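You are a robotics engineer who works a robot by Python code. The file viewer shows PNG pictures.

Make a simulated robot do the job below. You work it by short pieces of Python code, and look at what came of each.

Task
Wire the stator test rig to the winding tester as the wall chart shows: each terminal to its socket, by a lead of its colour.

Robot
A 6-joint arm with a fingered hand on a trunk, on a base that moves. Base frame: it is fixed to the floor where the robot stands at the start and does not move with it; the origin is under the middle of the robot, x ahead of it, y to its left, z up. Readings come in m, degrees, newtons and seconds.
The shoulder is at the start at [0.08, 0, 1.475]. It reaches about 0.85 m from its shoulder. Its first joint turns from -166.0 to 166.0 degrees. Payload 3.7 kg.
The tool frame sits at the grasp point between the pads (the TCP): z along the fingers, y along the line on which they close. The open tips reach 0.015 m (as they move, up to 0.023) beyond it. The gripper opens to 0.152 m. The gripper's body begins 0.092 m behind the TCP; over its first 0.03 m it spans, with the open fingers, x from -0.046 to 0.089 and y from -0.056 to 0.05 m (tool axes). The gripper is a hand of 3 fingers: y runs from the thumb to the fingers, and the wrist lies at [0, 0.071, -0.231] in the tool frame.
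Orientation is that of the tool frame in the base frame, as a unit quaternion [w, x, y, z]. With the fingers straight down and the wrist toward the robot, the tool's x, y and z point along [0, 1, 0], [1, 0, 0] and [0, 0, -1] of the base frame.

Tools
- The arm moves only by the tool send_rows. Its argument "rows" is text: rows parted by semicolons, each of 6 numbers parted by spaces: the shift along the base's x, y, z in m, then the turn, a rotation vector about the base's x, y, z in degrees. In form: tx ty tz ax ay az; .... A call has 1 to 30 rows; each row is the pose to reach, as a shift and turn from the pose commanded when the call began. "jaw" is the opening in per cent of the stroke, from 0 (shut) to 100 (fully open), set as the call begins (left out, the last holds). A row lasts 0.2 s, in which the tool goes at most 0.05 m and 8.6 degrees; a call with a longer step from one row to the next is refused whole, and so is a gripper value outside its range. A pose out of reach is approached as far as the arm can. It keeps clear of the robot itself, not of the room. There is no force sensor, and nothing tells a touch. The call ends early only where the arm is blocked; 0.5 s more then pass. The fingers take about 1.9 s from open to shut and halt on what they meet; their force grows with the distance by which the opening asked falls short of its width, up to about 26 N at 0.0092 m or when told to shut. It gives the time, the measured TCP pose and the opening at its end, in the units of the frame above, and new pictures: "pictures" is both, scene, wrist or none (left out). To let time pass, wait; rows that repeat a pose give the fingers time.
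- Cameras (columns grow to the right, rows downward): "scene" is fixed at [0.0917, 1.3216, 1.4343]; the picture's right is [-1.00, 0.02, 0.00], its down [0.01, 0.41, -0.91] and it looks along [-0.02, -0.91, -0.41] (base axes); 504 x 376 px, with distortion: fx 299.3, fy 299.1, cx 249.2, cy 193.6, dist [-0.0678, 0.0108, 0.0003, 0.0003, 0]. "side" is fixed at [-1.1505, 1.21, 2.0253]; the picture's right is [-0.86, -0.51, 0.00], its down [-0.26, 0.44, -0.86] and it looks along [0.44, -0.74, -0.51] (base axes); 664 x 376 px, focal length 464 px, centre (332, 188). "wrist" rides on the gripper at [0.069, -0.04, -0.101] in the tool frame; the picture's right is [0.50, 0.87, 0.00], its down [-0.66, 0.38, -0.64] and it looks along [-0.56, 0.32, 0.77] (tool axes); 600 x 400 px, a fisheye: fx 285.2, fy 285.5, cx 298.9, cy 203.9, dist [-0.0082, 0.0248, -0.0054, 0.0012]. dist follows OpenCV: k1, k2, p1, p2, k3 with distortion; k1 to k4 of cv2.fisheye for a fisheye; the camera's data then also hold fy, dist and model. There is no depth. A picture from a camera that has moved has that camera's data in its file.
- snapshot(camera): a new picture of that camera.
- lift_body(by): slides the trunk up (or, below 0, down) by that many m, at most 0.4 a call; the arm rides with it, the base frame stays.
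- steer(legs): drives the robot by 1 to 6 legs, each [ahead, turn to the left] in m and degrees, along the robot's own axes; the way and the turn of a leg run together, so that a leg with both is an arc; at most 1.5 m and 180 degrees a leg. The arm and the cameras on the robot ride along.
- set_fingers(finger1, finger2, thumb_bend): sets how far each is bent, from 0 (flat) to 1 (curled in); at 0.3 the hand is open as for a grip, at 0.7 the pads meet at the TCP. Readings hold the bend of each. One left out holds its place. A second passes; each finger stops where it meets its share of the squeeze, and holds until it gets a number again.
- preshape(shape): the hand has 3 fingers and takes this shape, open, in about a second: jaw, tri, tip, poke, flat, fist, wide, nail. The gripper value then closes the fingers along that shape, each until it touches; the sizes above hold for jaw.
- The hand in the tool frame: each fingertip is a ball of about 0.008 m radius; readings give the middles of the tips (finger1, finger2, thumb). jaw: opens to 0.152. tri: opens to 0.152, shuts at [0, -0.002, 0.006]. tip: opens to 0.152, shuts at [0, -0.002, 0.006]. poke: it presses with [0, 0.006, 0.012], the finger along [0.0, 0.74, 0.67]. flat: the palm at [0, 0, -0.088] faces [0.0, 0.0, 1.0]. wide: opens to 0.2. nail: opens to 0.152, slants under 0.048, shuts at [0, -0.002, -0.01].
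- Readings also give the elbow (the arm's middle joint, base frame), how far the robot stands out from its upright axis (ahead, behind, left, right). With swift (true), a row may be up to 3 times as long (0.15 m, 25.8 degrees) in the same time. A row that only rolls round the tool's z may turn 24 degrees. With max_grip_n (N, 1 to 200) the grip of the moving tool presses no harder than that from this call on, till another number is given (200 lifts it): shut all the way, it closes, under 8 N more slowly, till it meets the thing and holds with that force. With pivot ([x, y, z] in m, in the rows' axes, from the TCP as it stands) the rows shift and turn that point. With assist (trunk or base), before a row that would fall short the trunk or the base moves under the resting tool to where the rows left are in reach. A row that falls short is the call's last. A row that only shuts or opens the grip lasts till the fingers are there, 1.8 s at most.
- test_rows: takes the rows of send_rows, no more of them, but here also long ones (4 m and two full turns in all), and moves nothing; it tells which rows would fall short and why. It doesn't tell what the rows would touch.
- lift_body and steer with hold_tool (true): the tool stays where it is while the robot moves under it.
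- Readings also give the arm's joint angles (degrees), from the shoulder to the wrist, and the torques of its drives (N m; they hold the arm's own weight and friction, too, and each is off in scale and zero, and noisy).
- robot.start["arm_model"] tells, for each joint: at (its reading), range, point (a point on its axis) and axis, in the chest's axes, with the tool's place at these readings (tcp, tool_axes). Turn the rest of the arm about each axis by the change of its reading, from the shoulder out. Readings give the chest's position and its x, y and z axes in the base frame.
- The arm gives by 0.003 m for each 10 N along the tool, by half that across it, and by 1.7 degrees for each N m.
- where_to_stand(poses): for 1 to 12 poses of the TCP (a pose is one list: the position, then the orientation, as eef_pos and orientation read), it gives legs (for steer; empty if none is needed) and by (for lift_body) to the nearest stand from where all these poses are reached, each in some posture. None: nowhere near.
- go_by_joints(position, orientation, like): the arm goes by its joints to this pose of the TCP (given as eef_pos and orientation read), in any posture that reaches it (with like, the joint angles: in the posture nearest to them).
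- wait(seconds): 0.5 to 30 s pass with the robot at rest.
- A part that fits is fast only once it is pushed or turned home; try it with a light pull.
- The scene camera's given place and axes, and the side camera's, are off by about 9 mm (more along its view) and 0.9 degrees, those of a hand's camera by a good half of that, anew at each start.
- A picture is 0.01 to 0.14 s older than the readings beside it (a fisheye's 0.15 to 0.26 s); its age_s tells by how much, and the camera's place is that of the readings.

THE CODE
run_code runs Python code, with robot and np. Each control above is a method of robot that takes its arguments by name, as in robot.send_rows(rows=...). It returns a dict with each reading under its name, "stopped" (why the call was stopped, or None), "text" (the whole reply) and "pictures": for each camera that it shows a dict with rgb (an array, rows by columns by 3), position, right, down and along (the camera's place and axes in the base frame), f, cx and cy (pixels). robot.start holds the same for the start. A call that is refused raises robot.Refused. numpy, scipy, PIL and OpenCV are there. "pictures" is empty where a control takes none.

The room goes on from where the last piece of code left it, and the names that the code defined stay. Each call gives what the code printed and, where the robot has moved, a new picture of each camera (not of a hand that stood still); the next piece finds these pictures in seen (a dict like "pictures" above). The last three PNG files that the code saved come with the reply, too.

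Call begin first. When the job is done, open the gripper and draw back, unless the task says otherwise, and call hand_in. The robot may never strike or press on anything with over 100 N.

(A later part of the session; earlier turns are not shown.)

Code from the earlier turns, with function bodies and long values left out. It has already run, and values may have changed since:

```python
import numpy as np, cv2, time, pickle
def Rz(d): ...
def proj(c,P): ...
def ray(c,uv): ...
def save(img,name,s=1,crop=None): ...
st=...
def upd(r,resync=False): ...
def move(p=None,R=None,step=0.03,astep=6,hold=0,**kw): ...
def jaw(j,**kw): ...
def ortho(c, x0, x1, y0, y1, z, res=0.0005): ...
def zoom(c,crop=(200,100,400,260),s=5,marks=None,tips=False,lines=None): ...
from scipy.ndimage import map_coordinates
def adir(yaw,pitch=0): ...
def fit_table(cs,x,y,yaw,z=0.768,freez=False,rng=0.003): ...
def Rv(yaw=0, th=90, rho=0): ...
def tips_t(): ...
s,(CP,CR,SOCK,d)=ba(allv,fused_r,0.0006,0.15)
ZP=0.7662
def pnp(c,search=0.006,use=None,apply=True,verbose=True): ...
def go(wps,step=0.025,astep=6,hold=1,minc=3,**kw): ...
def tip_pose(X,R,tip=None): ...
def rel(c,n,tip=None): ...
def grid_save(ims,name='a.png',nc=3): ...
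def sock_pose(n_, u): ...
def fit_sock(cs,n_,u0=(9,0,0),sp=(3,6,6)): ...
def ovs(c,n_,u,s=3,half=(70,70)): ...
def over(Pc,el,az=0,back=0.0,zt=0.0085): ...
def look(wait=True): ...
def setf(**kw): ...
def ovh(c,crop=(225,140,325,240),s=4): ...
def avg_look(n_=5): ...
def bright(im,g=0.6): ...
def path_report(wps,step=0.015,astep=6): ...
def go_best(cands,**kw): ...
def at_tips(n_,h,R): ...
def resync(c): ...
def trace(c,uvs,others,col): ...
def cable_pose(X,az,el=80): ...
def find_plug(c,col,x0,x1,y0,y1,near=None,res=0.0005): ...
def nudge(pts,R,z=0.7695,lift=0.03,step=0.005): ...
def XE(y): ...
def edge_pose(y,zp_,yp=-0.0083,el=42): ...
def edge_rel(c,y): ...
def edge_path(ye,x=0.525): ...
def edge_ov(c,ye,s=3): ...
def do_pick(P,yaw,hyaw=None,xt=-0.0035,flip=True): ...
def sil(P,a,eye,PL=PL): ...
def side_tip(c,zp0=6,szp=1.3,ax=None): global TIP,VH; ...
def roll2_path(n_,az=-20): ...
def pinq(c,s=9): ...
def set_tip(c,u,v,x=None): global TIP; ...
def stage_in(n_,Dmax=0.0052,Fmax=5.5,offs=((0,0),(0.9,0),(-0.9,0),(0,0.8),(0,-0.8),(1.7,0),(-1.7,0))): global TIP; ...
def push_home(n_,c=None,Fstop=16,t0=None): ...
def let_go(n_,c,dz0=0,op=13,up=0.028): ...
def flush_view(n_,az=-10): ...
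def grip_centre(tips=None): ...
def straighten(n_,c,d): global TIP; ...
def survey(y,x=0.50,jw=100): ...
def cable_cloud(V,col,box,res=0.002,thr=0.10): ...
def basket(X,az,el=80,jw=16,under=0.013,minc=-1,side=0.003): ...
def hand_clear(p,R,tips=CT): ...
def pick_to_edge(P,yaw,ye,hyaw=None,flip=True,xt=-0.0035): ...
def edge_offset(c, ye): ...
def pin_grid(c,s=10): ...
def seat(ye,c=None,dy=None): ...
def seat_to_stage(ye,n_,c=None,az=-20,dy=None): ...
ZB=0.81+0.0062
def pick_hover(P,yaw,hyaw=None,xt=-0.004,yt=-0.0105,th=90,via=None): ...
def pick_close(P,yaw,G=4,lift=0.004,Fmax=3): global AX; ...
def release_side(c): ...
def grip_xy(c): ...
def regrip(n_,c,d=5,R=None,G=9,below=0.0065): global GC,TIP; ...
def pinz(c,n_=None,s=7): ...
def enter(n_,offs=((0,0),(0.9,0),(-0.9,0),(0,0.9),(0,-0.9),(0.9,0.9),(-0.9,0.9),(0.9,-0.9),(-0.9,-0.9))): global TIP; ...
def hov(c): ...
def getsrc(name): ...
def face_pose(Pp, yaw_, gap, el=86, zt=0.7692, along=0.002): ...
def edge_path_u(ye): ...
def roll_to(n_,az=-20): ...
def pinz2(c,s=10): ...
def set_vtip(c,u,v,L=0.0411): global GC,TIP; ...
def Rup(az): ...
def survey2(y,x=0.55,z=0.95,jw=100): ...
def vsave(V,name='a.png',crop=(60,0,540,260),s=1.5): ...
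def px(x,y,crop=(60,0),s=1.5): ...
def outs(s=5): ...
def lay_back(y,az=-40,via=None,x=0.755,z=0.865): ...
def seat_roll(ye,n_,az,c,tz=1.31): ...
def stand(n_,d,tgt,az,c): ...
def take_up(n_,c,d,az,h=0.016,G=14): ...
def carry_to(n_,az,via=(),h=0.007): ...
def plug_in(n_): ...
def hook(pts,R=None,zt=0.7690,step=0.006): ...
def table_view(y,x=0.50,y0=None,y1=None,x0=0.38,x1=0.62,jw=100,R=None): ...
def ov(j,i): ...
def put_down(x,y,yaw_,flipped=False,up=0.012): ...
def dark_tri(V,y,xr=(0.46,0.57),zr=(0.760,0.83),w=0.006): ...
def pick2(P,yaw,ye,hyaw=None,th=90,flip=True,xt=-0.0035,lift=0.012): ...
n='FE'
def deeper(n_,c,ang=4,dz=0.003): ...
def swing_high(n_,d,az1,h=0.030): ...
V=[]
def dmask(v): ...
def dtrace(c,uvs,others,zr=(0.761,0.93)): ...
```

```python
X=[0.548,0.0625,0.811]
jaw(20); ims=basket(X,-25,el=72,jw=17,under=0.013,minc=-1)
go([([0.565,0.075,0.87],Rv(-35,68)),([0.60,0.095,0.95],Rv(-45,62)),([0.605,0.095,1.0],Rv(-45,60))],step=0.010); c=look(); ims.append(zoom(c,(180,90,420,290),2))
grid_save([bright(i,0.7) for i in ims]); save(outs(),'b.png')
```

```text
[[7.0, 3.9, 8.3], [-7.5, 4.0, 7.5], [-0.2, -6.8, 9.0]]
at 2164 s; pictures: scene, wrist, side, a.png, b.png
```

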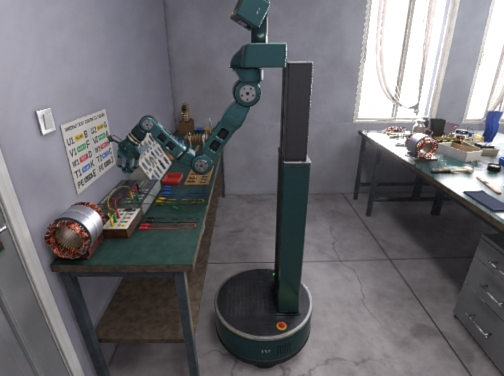

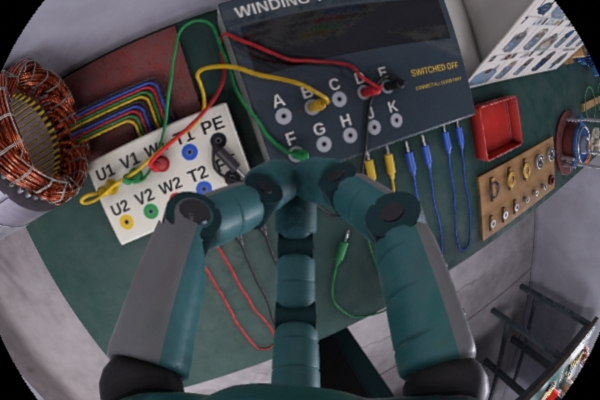

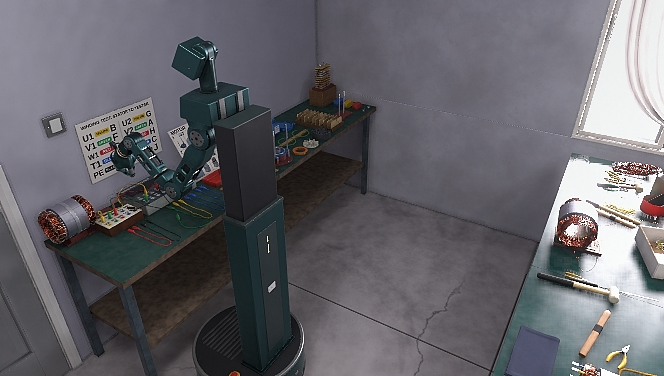

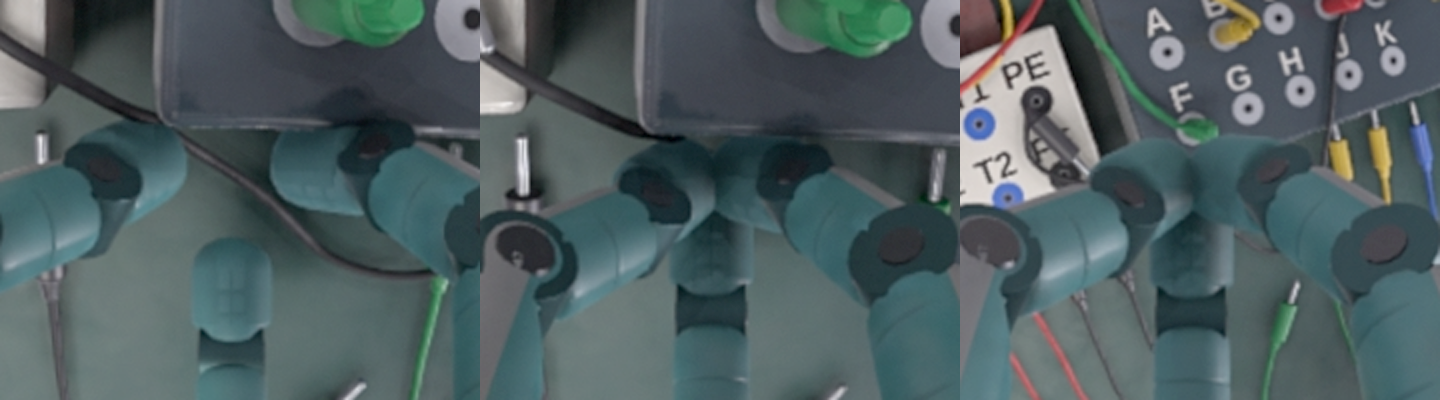

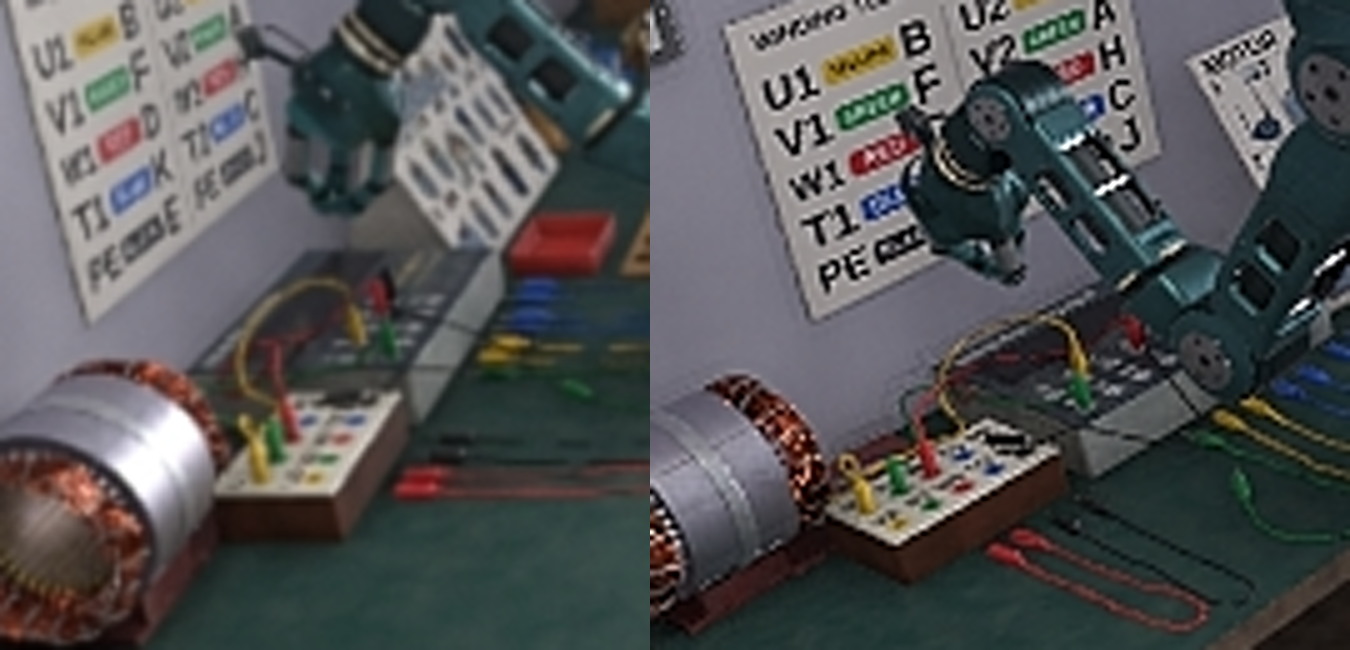

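```python
jaw(100); V=[]
for p,R in (([0.53,0.02,0.89],Rv(-30,68)),([0.50,0.12,0.885],Rv(-10,55)),([0.52,0.07,0.885],Rv(-20,60))):
    go([(p,R)],step=0.03,astep=8); v=avg_look(3); pnp(v); V.append(v)
for y in (0.08,0.07,0.06,0.05,0.04,0.03,0.02): print(dark_tri(V,y,xr=(0.48,0.572)))
vsave([dict(rgb=bright(v['rgb'],0.7)) for v in V],crop=(120,0,520,280),s=1.7)
```

```text
pnp n=8 med 0.03 px max 0.1; true-cmd [-0.5  0.  -0.1] [-0.01  0.33 -0.28]
pnp n=7 med 0.02 px max 0.1; true-cmd [ 0.3 -1.2 -0. ] [ 0.03  0.14 -0.16]
pnp n=9 med 0.05 px max 0.1; true-cmd [-0.1 -1.4 -0.2] [ 0.22  0.   -0.02]
(np.float64(0.5715), 0.08, np.float64(0.7945), 1.4)
(np.float64(0.566), 0.07, np.float64(0.8185), 18.4)
(np.float64(0.5525), 0.06, np.float64(0.81), 5.2)
(np.float64(0.54), 0.05, np.float64(0.805), 4.3)
(np.float64(0.527), 0.04, np.float64(0.7995), 4.6)
(np.float64(0.5135), 0.03, np.float64(0.7925), 5.6)
(np.float64(0.503), 0.02, np.float64(0.7935), 6.1)
at 2173 s; pictures: scene, wrist, side, a.png
```

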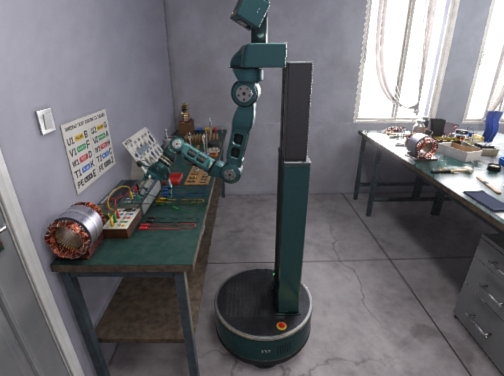

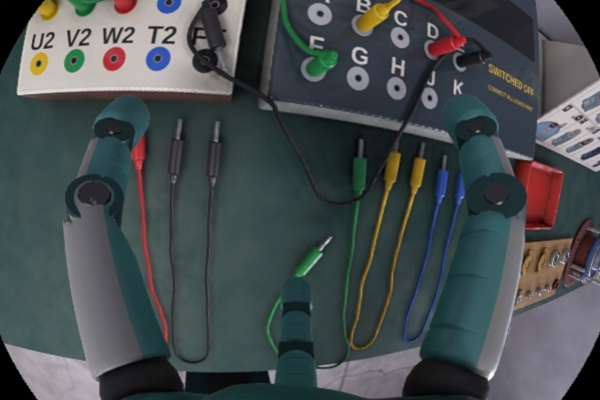

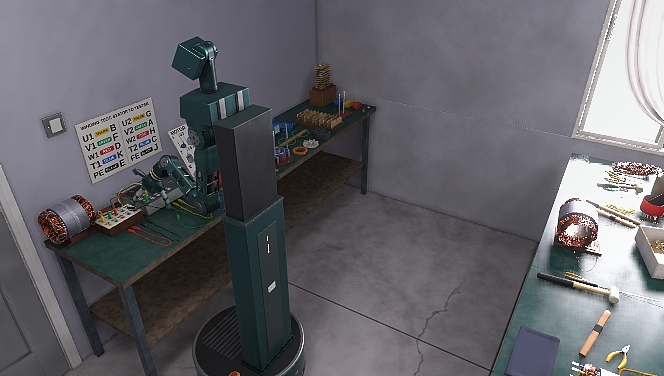

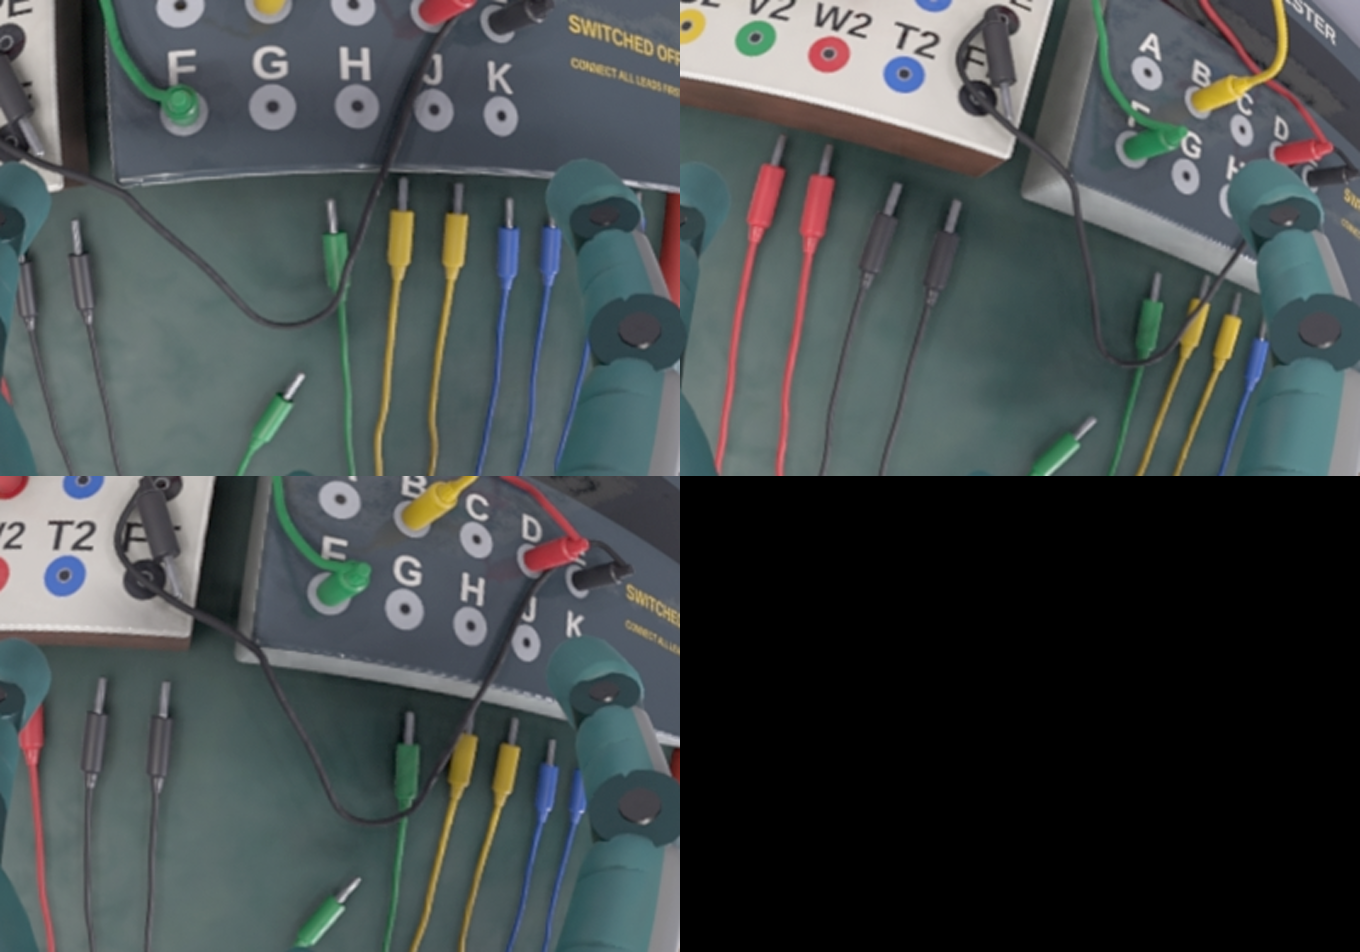

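```python
def basket2(X,dr,az,el=80,jw=22,under=0.014,minc=-1):
    jaw(jw); R=Rv(az,el); T_=np.array(st.r['fingertips']); nn=np.cross([0,0,1],adir(dr)); s=(T_@R.T)@nn; s0=(R@[0,0,0.006])@nn
    lo,hi=s[s<s0].max(),s[s>s0].min(); print('gap',((hi-lo)*1000).round(1),'offset',(((hi+lo)/2-s0)*1000).round(1))
    p0=np.array(X)-R@np.array([0,0,0.006-under]); p=p0-nn*((hi+lo)/2-s0)
    go([(p-R[:,2]*0.05+[0,0,0.01],R)],step=0.03,astep=7,minc=minc); go([(p-R[:,2]*0.025,R),(p,R)],step=0.01,minc=minc); c=look(); ims=[zoom(c,(180,90,420,290),2,marks=proj(c,np.array(X)))]
    jaw(0,max_grip_n=5); c=look(); ims.append(zoom(c,(180,90,420,290),2)); print(tips_t()); return ims
ims=basket2([0.540,0.050,0.805],-142,-22,el=75)
go([(st.p+[0.01,0.01,0.045],Rv(-30,70))],step=0.01); c=look(); ims.append(zoom(c,(180,90,420,290),2)); grid_save([bright(i,0.7) for i in ims])
```

```text
gap 35.5 offset 6.1
[[6.1, 4.1, 6.7], [-5.3, 4.2, 7.1], [0.1, -8.6, 6.2]]
at 2183 s; pictures: scene, wrist, side, a.png
```

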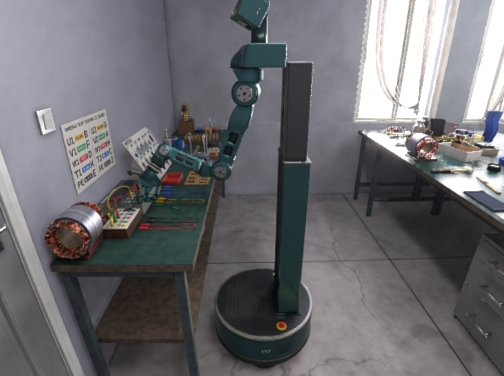

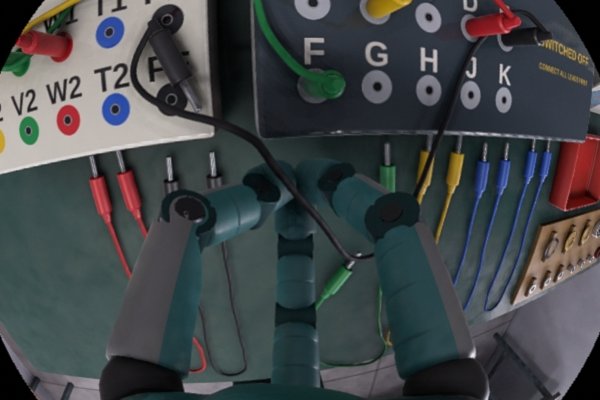

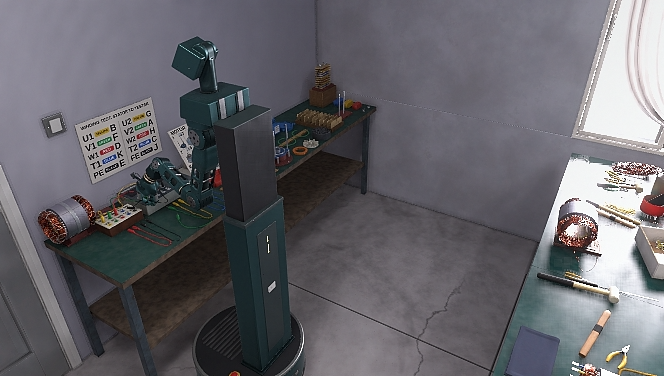

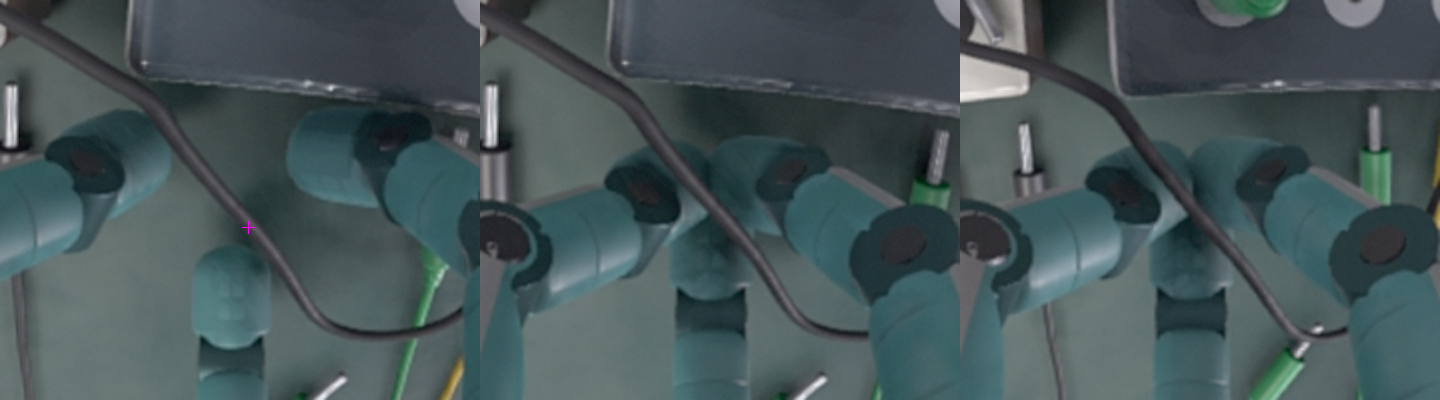

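```python
R=Rv(-30,65)
go([([0.58,0.08,0.92],R),([0.60,0.10,0.98],R),([0.595,0.10,1.02],R)],step=0.008); c=look(); ims=[bright(c['rgb'],0.7)]; a=outs(4)
go([([0.505,0.06,1.02],R)],step=0.008); upd(robot.wait(seconds=1)); c=look(); ims.append(bright(c['rgb'],0.7)); grid_save(ims,nc=2); save(np.vstack([a,outs(4)]),'b.png')
```

```text
Traceback (most recent call last):
  File "code275", line 3, in <module>
    go([([0.505,0.06,1.02],R)],step=0.008); upd(robot.wait(seconds=1)); c=look(); ims.append(bright(c['rgb'],0.7)); grid_save(ims,nc=2); save(np.vstack([a,outs(4)]),'b.png')
    ~~^^^^^^^^^^^^^^^^^^^^^^^^^^^^^^^^^^^^
RuntimeError: path margin 2 jump 2
at 2189 s; pictures: scene, wrist, side
```

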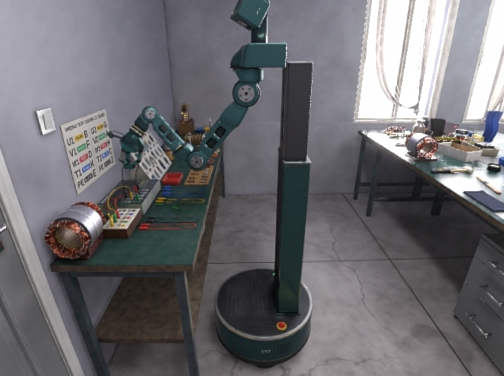

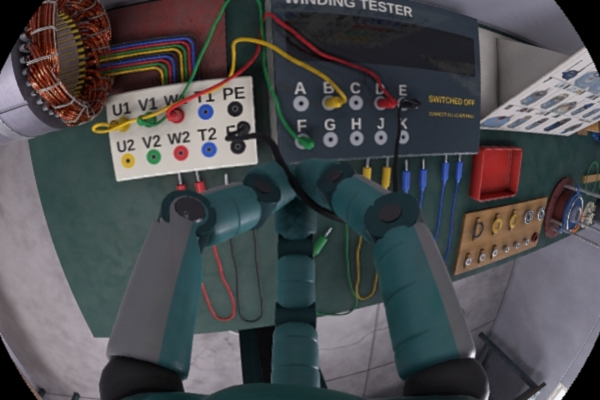

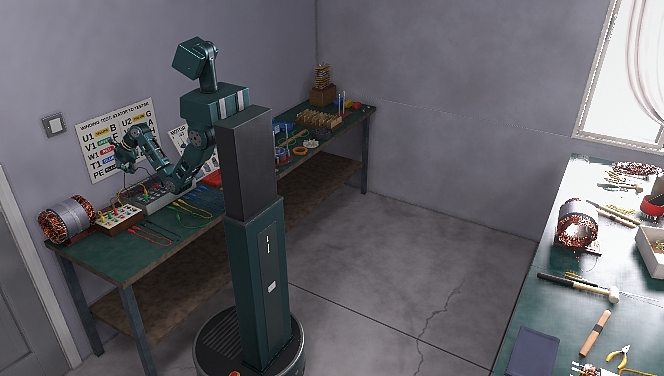

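```python
R=Rv(-35,55)
go([([0.53,0.075,1.015],R),([0.505,0.055,0.975],R)],step=0.008); upd(robot.wait(seconds=1)); c=look(); pnp(c); save(bright(zoom(c,(150,60,450,290),3),0.7),'a.png'); save(outs(4),'b.png')
```

```text
pnp n=12 med 0.05 px max 0.1; true-cmd [ 0.2 -0.5  0.4] [0.27 0.12 0.11]
at 2194 s; pictures: scene, wrist, side, a.png, b.png
```

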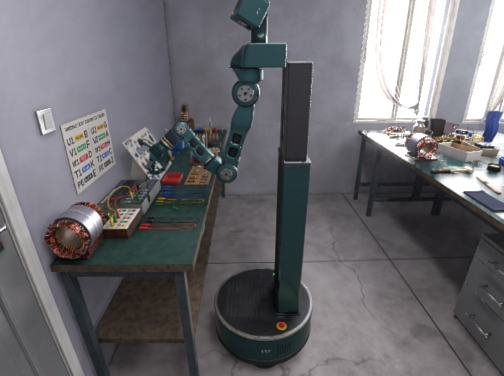

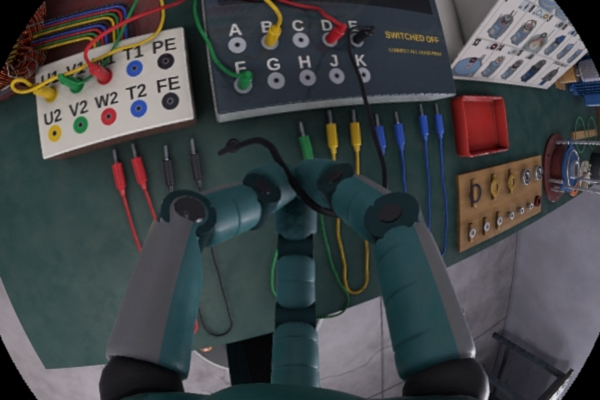

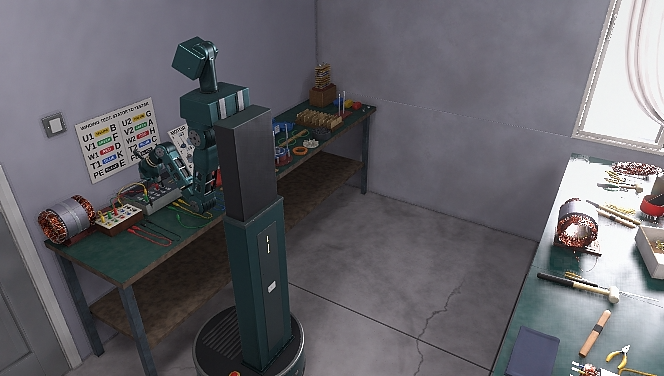

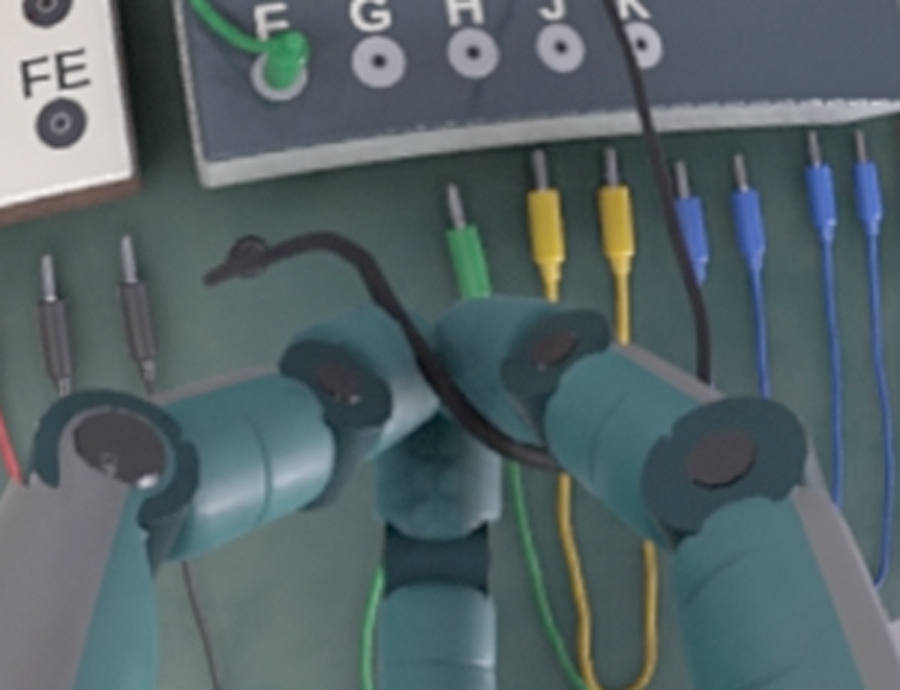

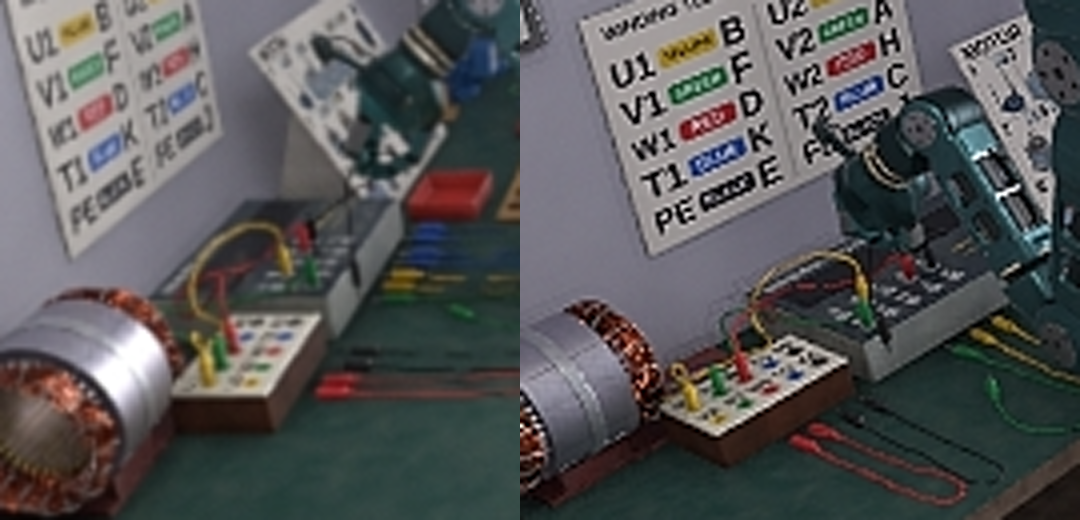

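```python
R=Rv(-35,60)
go([([0.505,0.05,0.935],R),([0.495,0.045,0.905],R),([0.468,0.04,0.872],R),([0.44,0.033,0.838],R),([0.415,0.025,0.808],R)],step=0.008); c=look(); ims=[bright(c['rgb'],0.7)]
jaw(25); move(st.p+[0.005,0,0.05],step=0.012); c=look(); ims.append(bright(c['rgb'],0.7)); grid_save(ims,'b.png',nc=2)
c=table_view(0.05,x=0.50)
```

```text
pnp n=6 med 0.03 px max 0.0; true-cmd [0.  0.4 0.5] [ 0.12  0.09 -0.14]
at 2208 s; pictures: scene, wrist, side, b.png, a.png
```

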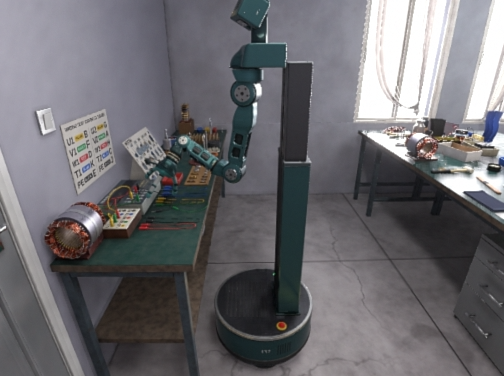

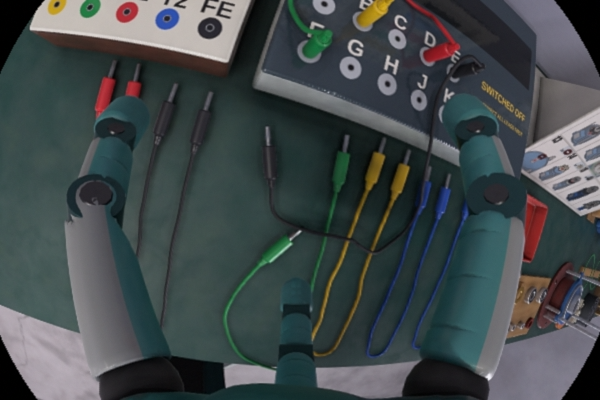

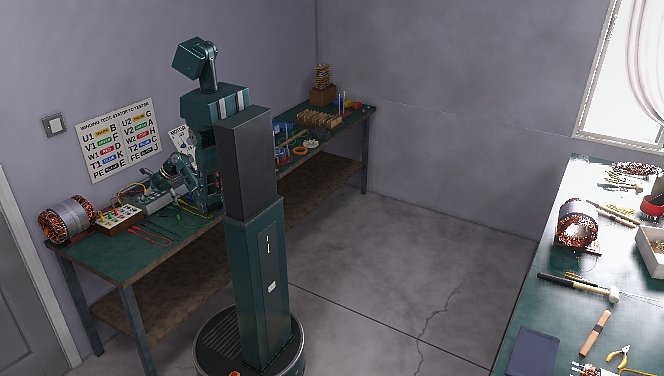

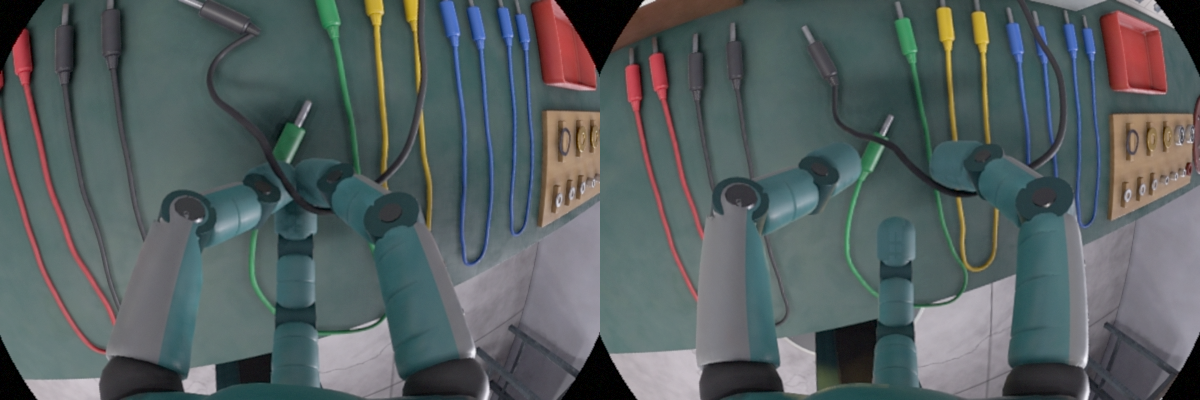

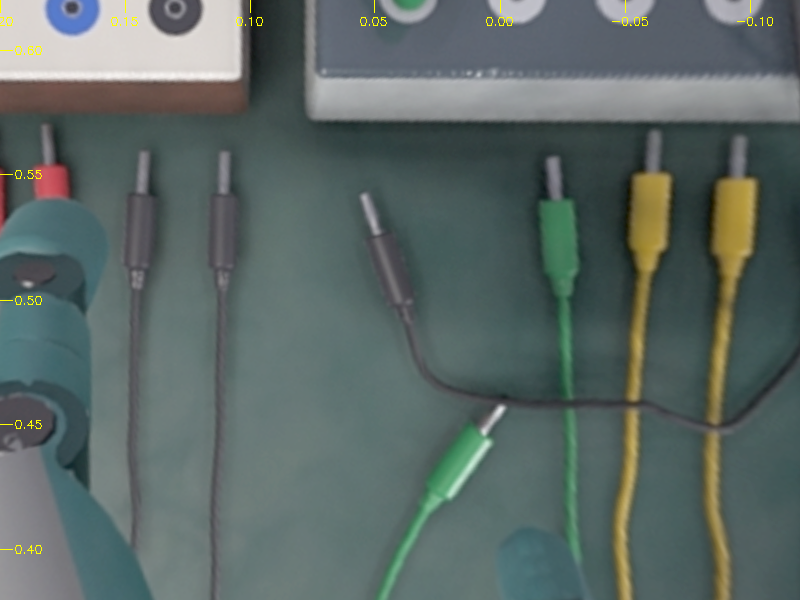

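```python
P,yaw,s_=fit_table([c],*ov(392,270),18,z=ZP); print(P,yaw,s_)
ye=-0.005; c,held=pick2(P,yaw,ye,xt=-0.005)
```

```text
[0.5127 0.0408 0.7662] 26.235729533379512 2.395198152102198
trunk 1.33 margin 26 (now 1.31: 23)
plug [0.5121 0.0436 0.7662] yaw 19.5 score 2.53
clearance at surface (10.7, 'dist0', 'table')
down at 0.7693997004539581 [0.7698 0.7703 0.7694] [-0.9  0.3  3.9]
plug [0.5124 0.0445 0.7662] yaw 19.2 score 2.74 tool [ -5.5 -10.5   9.7]
[[5.7, 4.3, 7.3], [-5.5, 3.3, 6.6], [-0.1, -19.6, 5.6]]
[[5.7, 4.3, 7.3], [-5.5, 3.3, 6.6], [-0.1, -19.6, 5.6]]
HELD
[[5.7, 4.3, 7.3], [-5.5, 3.3, 6.6], [-0.1, -19.6, 5.6]]
gap 23.4
[[5.7, 4.3, 7.3], [-5.5, 3.3, 6.6], [-0.1, -19.6, 5.6]] [-7.6 26. ]
at 2241 s; pictures: scene, wrist, side, a.png
```

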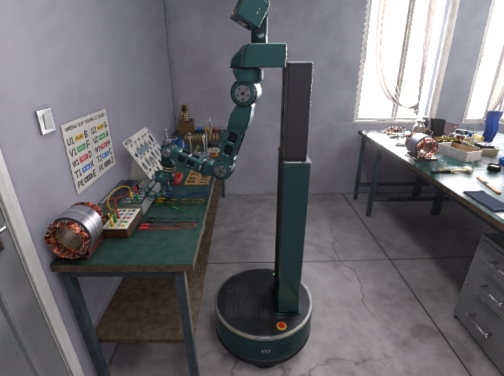

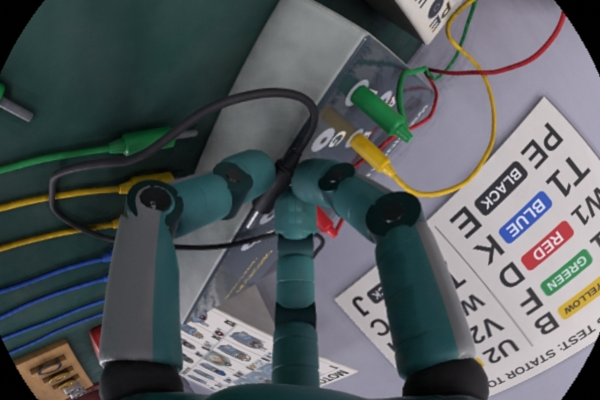

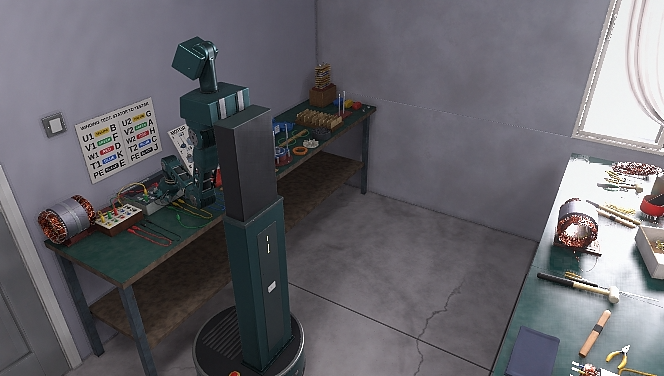

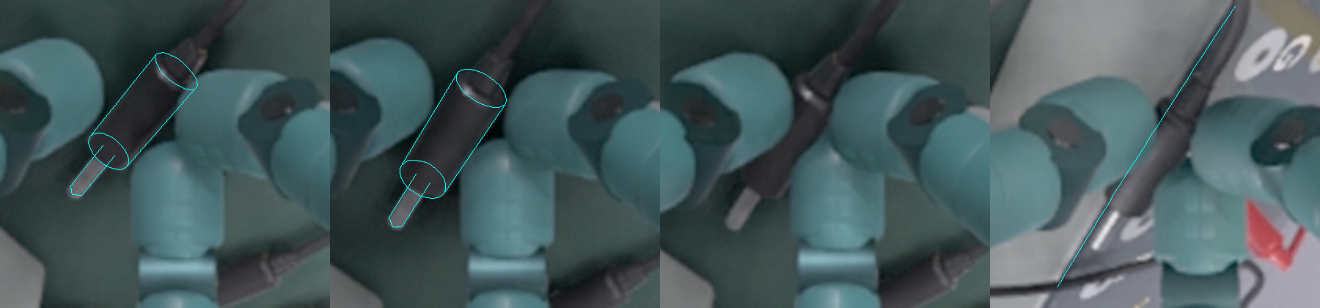

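```python
c,ims,ok=seat(ye,c=c); grid_save([bright(cv2.resize(i,(330,330)),0.75) for i in ims],nc=4)
def unwrap_path(ys):
    y=st.p[1]
    return [([0.535,y,0.875],Rv(0,52)@Rz(-90)),([0.52,0.6*y+0.4*ys,0.92],Rv(0,64)@Rz(-65)),([0.505,0.25*y+0.75*ys,0.93],Rv(-15,62)@Rz(-10)),([0.50,ys+0.01,0.92],Rv(-8,30))]
if ok:
    path_report(unwrap_path(0.122)); go(unwrap_path(0.122),step=0.015,astep=5); c=look(); print(tips_t())
```

```text
edge offset -0.8 rel 0.7
contact at 11.3 Ft [-0.1 -0.9 -3.5] [[5.7, 4.3, 7.3], [-5.5, 3.3, 6.6], [-0.1, -19.6, 5.6]]
[[6.0, 2.6, 6.5], [-5.1, 3.2, 7.4], [-0.3, -20.1, 4.7]]
SEATED
margins [4, -13, -24, -22, -14, -4, 7, 20, 20] jump 10 (35.7, 'dist1', 'tester')
Traceback (most recent call last):
  File "code279", line 6, in <module>
    path_report(unwrap_path(0.122)); go(unwrap_path(0.122),step=0.015,astep=5); c=look(); print(tips_t())
                                     ~~^^^^^^^^^^^^^^^^^^^^^^^^^^^^^^^^^^^^^^^
RuntimeError: path margin -26 jump 8
at 2249 s; pictures: scene, wrist, side, a.png
```

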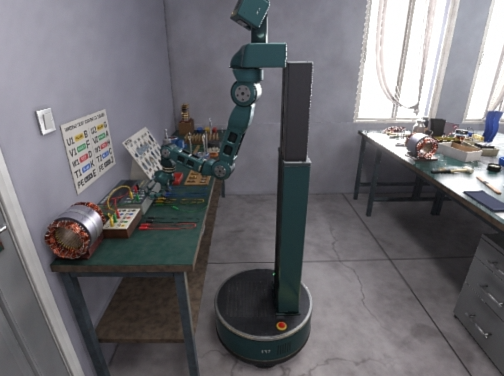

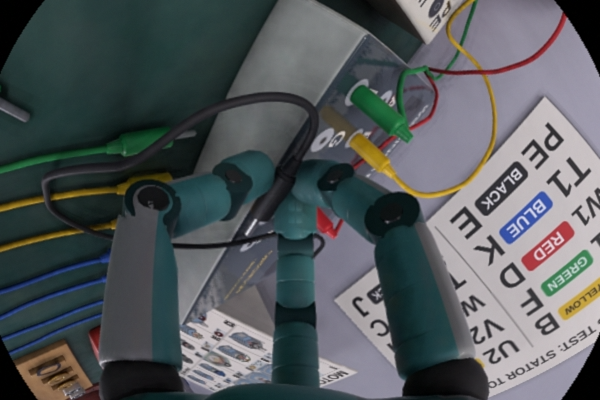

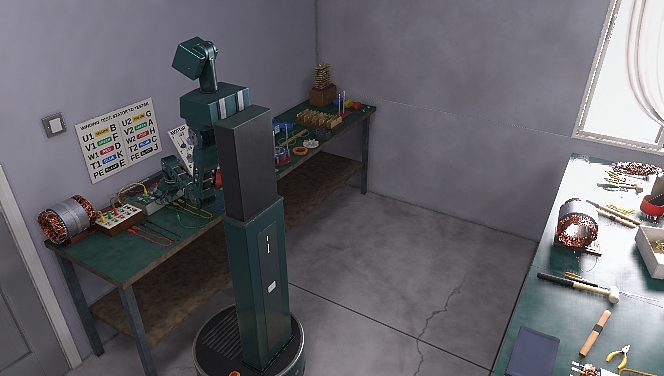

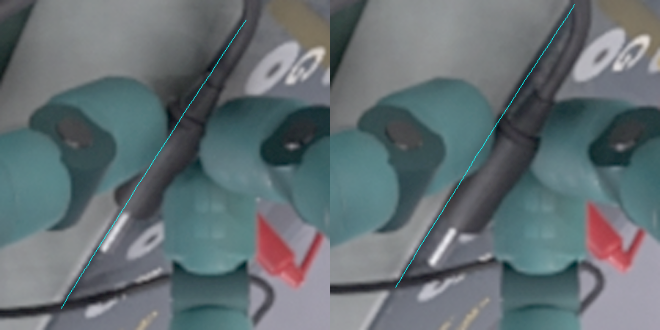

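```python
def unwrap_path(ys,xb=0.47,el=48):
    y=st.p[1]
    return [([0.54,y,0.865],Rv(0,36)@Rz(-85)),([0.51,0.5*y+0.5*ys,0.895],Rv(0,38)@Rz(-45)),([xb,ys+0.03,0.91],Rv(-12,el)),([0.50,ys+0.02,0.91],Rv(-5,20))]
W=unwrap_path(0.122); path_report(W)
go(W[:3],step=0.015,astep=5); c=look(); ims=[bright(c['rgb'],0.7)]; go(W[3:],step=0.015,astep=5); c=look(); ims.append(bright(c['rgb'],0.7)); print(tips_t()); grid_save(ims,nc=2)
```

```text
margins [11, 10, 8, 10, 17, 19, 16, 19, 29] jump 14 (32.2, 'dist1', 'tester')
[[6.0, 2.6, 6.5], [-5.1, 3.2, 7.4], [-0.3, -20.1, 4.7]]
at 2256 s; pictures: scene, wrist, side, a.png
```

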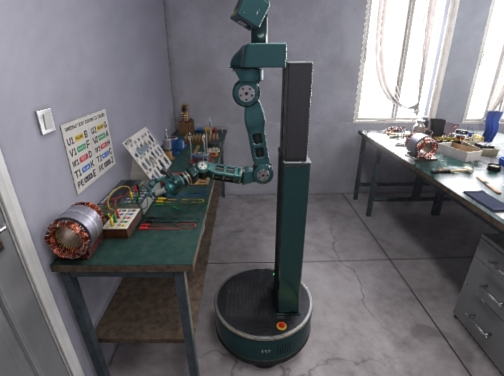

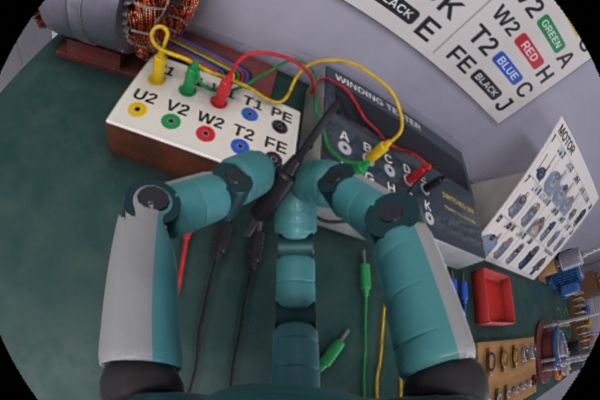

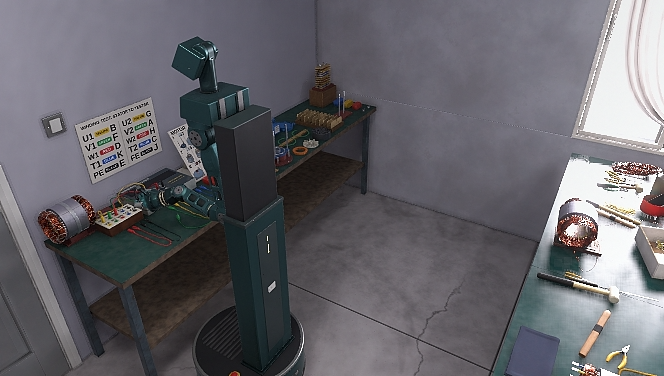

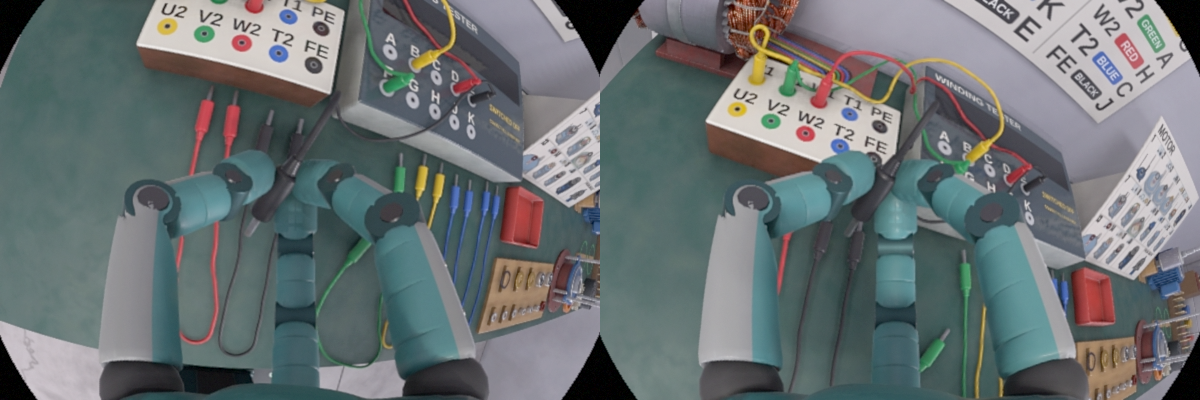

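```python
def approach(n_,az,el=4,via=()):
    Rs=Rv(az,el); T=np.array([AX-0.0331,-0.0075,0.006]); X=SOCK[n_]
    go(list(via)+[(np.array([0.565,X[1]+0.003,X[2]+0.075]),Rv(az*0.6,10)),(tip_pose(X+[-0.0115,0.003,0.007],Rs,T),Rs)],step=0.012,astep=5,minc=1)
    c=avg_look(4); pnp(c); print(tips_t()); side_tip(c); print(rel(c,n_)); save(np.hstack([bright(cv2.resize(ovh(c,(225,145,325,245)),(340,340)),0.7),pin_grid(c)]),'b.png'); return c
n='FE'; c=approach(n,-12)
```

```text
pnp n=4 med 0.05 px max 0.1; true-cmd [ 0.4 -0.7 -0.8] [-0.23  0.06 -0.12]
[[6.0, 2.6, 6.5], [-5.1, 3.2, 7.4], [-0.3, -20.1, 4.7]]
VH [ -5.8  -8.1   5.5 -91.1  -1. ] score 2.91 TIP [-38.8  -8.7   4.7] px [245.4 235.5]
[-12.2   3.6   6.2]
grid origin 229 213 scale 10
at 2259 s; pictures: scene, wrist, side, b.png
```

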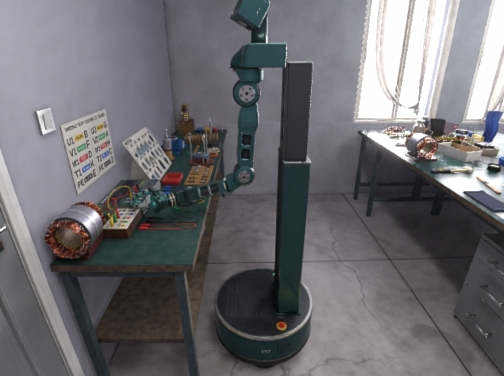

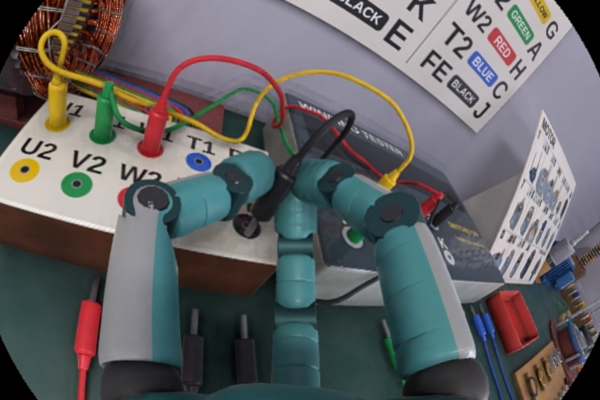

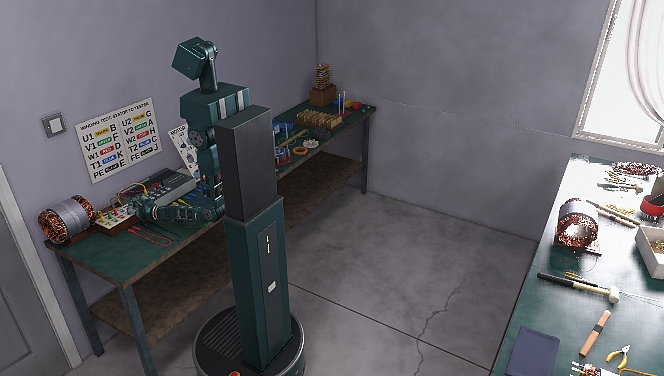

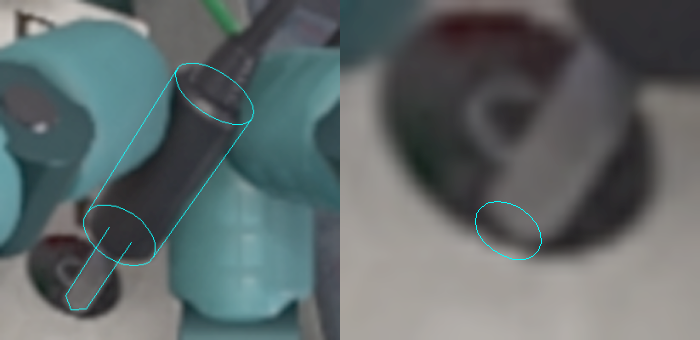

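```python
set_tip(c,246.2,234.5,AX-0.0327)
R=Rv(-12,2); move(tip_pose(SOCK[n]+[-0.004,0.001,0.005],R),R,step=0.004,hold=1)
c,ims,d=stage_in(n,Dmax=0.0068); ims.append(cv2.resize(zoom(c,(215,140,335,260),3),ims[0].shape[1::-1])); grid_save([bright(i,0.7) for i in ims],nc=4)
```

```text
TIP [-38.2  -8.5   5.2]
servo 3 [-0.1  0.1  1.1]
dn [ 0.1  0.1 -0.1] dev [-0.1 -1.5  0.2] F [ 0.8  0.5 -0.3] 
dn [-0.   0.1 -2.1] dev [-0.2 -1.5 -0. ] F [ 0.4  0.4 -0.6] 
dn [ 0.2  0.2 -3.9] dev [ 0.1 -1.4 -0. ] F [0.2 0.1 0.5] 
dn [ 0.2  0.2 -5.3] dev [-0.  -1.3  0.4] F [ 0.3 -0.4  2.4] 
dn [ 0.2  0.2 -6.1] dev [-0.1 -1.3  1.4] F [-0.1  0.3  3.2] 
dn [ 0.2  0.2 -6.8] dev [-0.1 -1.4  2.5] F [-1.6 -0.2  6.9] 
STAGED (0, 0) depth 6.8 [[6.0, 2.6, 6.5], [-4.5, 2.9, 5.9], [-0.3, -20.1, 4.7]]
at 2271 s; pictures: scene, wrist, side, a.png
```

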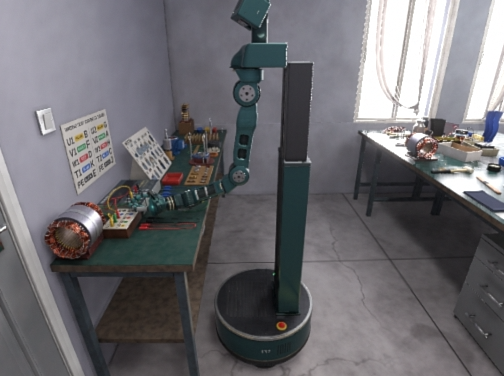

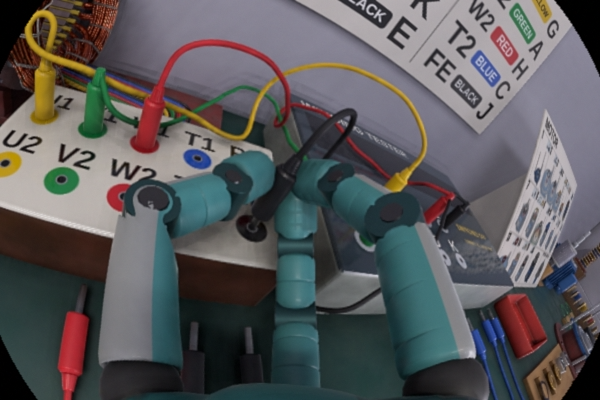

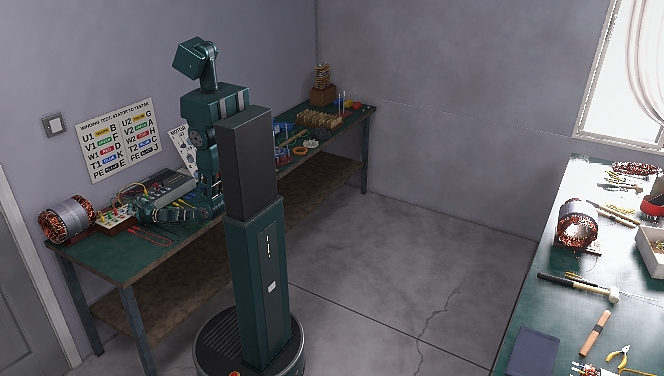

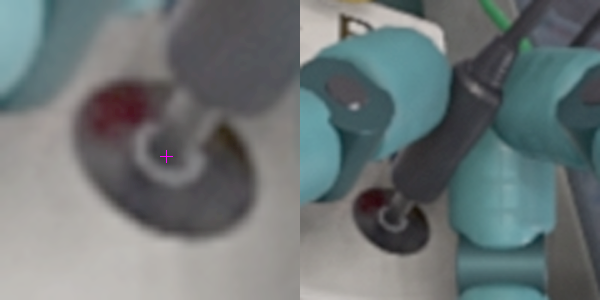

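```python
release_side(c); move(st.p+[0,0,0.004],step=0.004,hold=1); c=look(); pnp(c); u,s_=fit_sock([c],n,u0=(d*1000,0,0),sp=(1.5,4,4)); print(u,s_)
save(bright(zoom(c,(190,80,410,270),3),0.7),'a.png')
```

```text
pnp n=4 med 0.05 px max 0.1; true-cmd [-0.3 -2.  -0.5] [-0.2   0.17  0.02]
[ 9.192   5.7352 -0.1922] 2.9862406993513635
at 2278 s; pictures: scene, wrist, side, a.png
```

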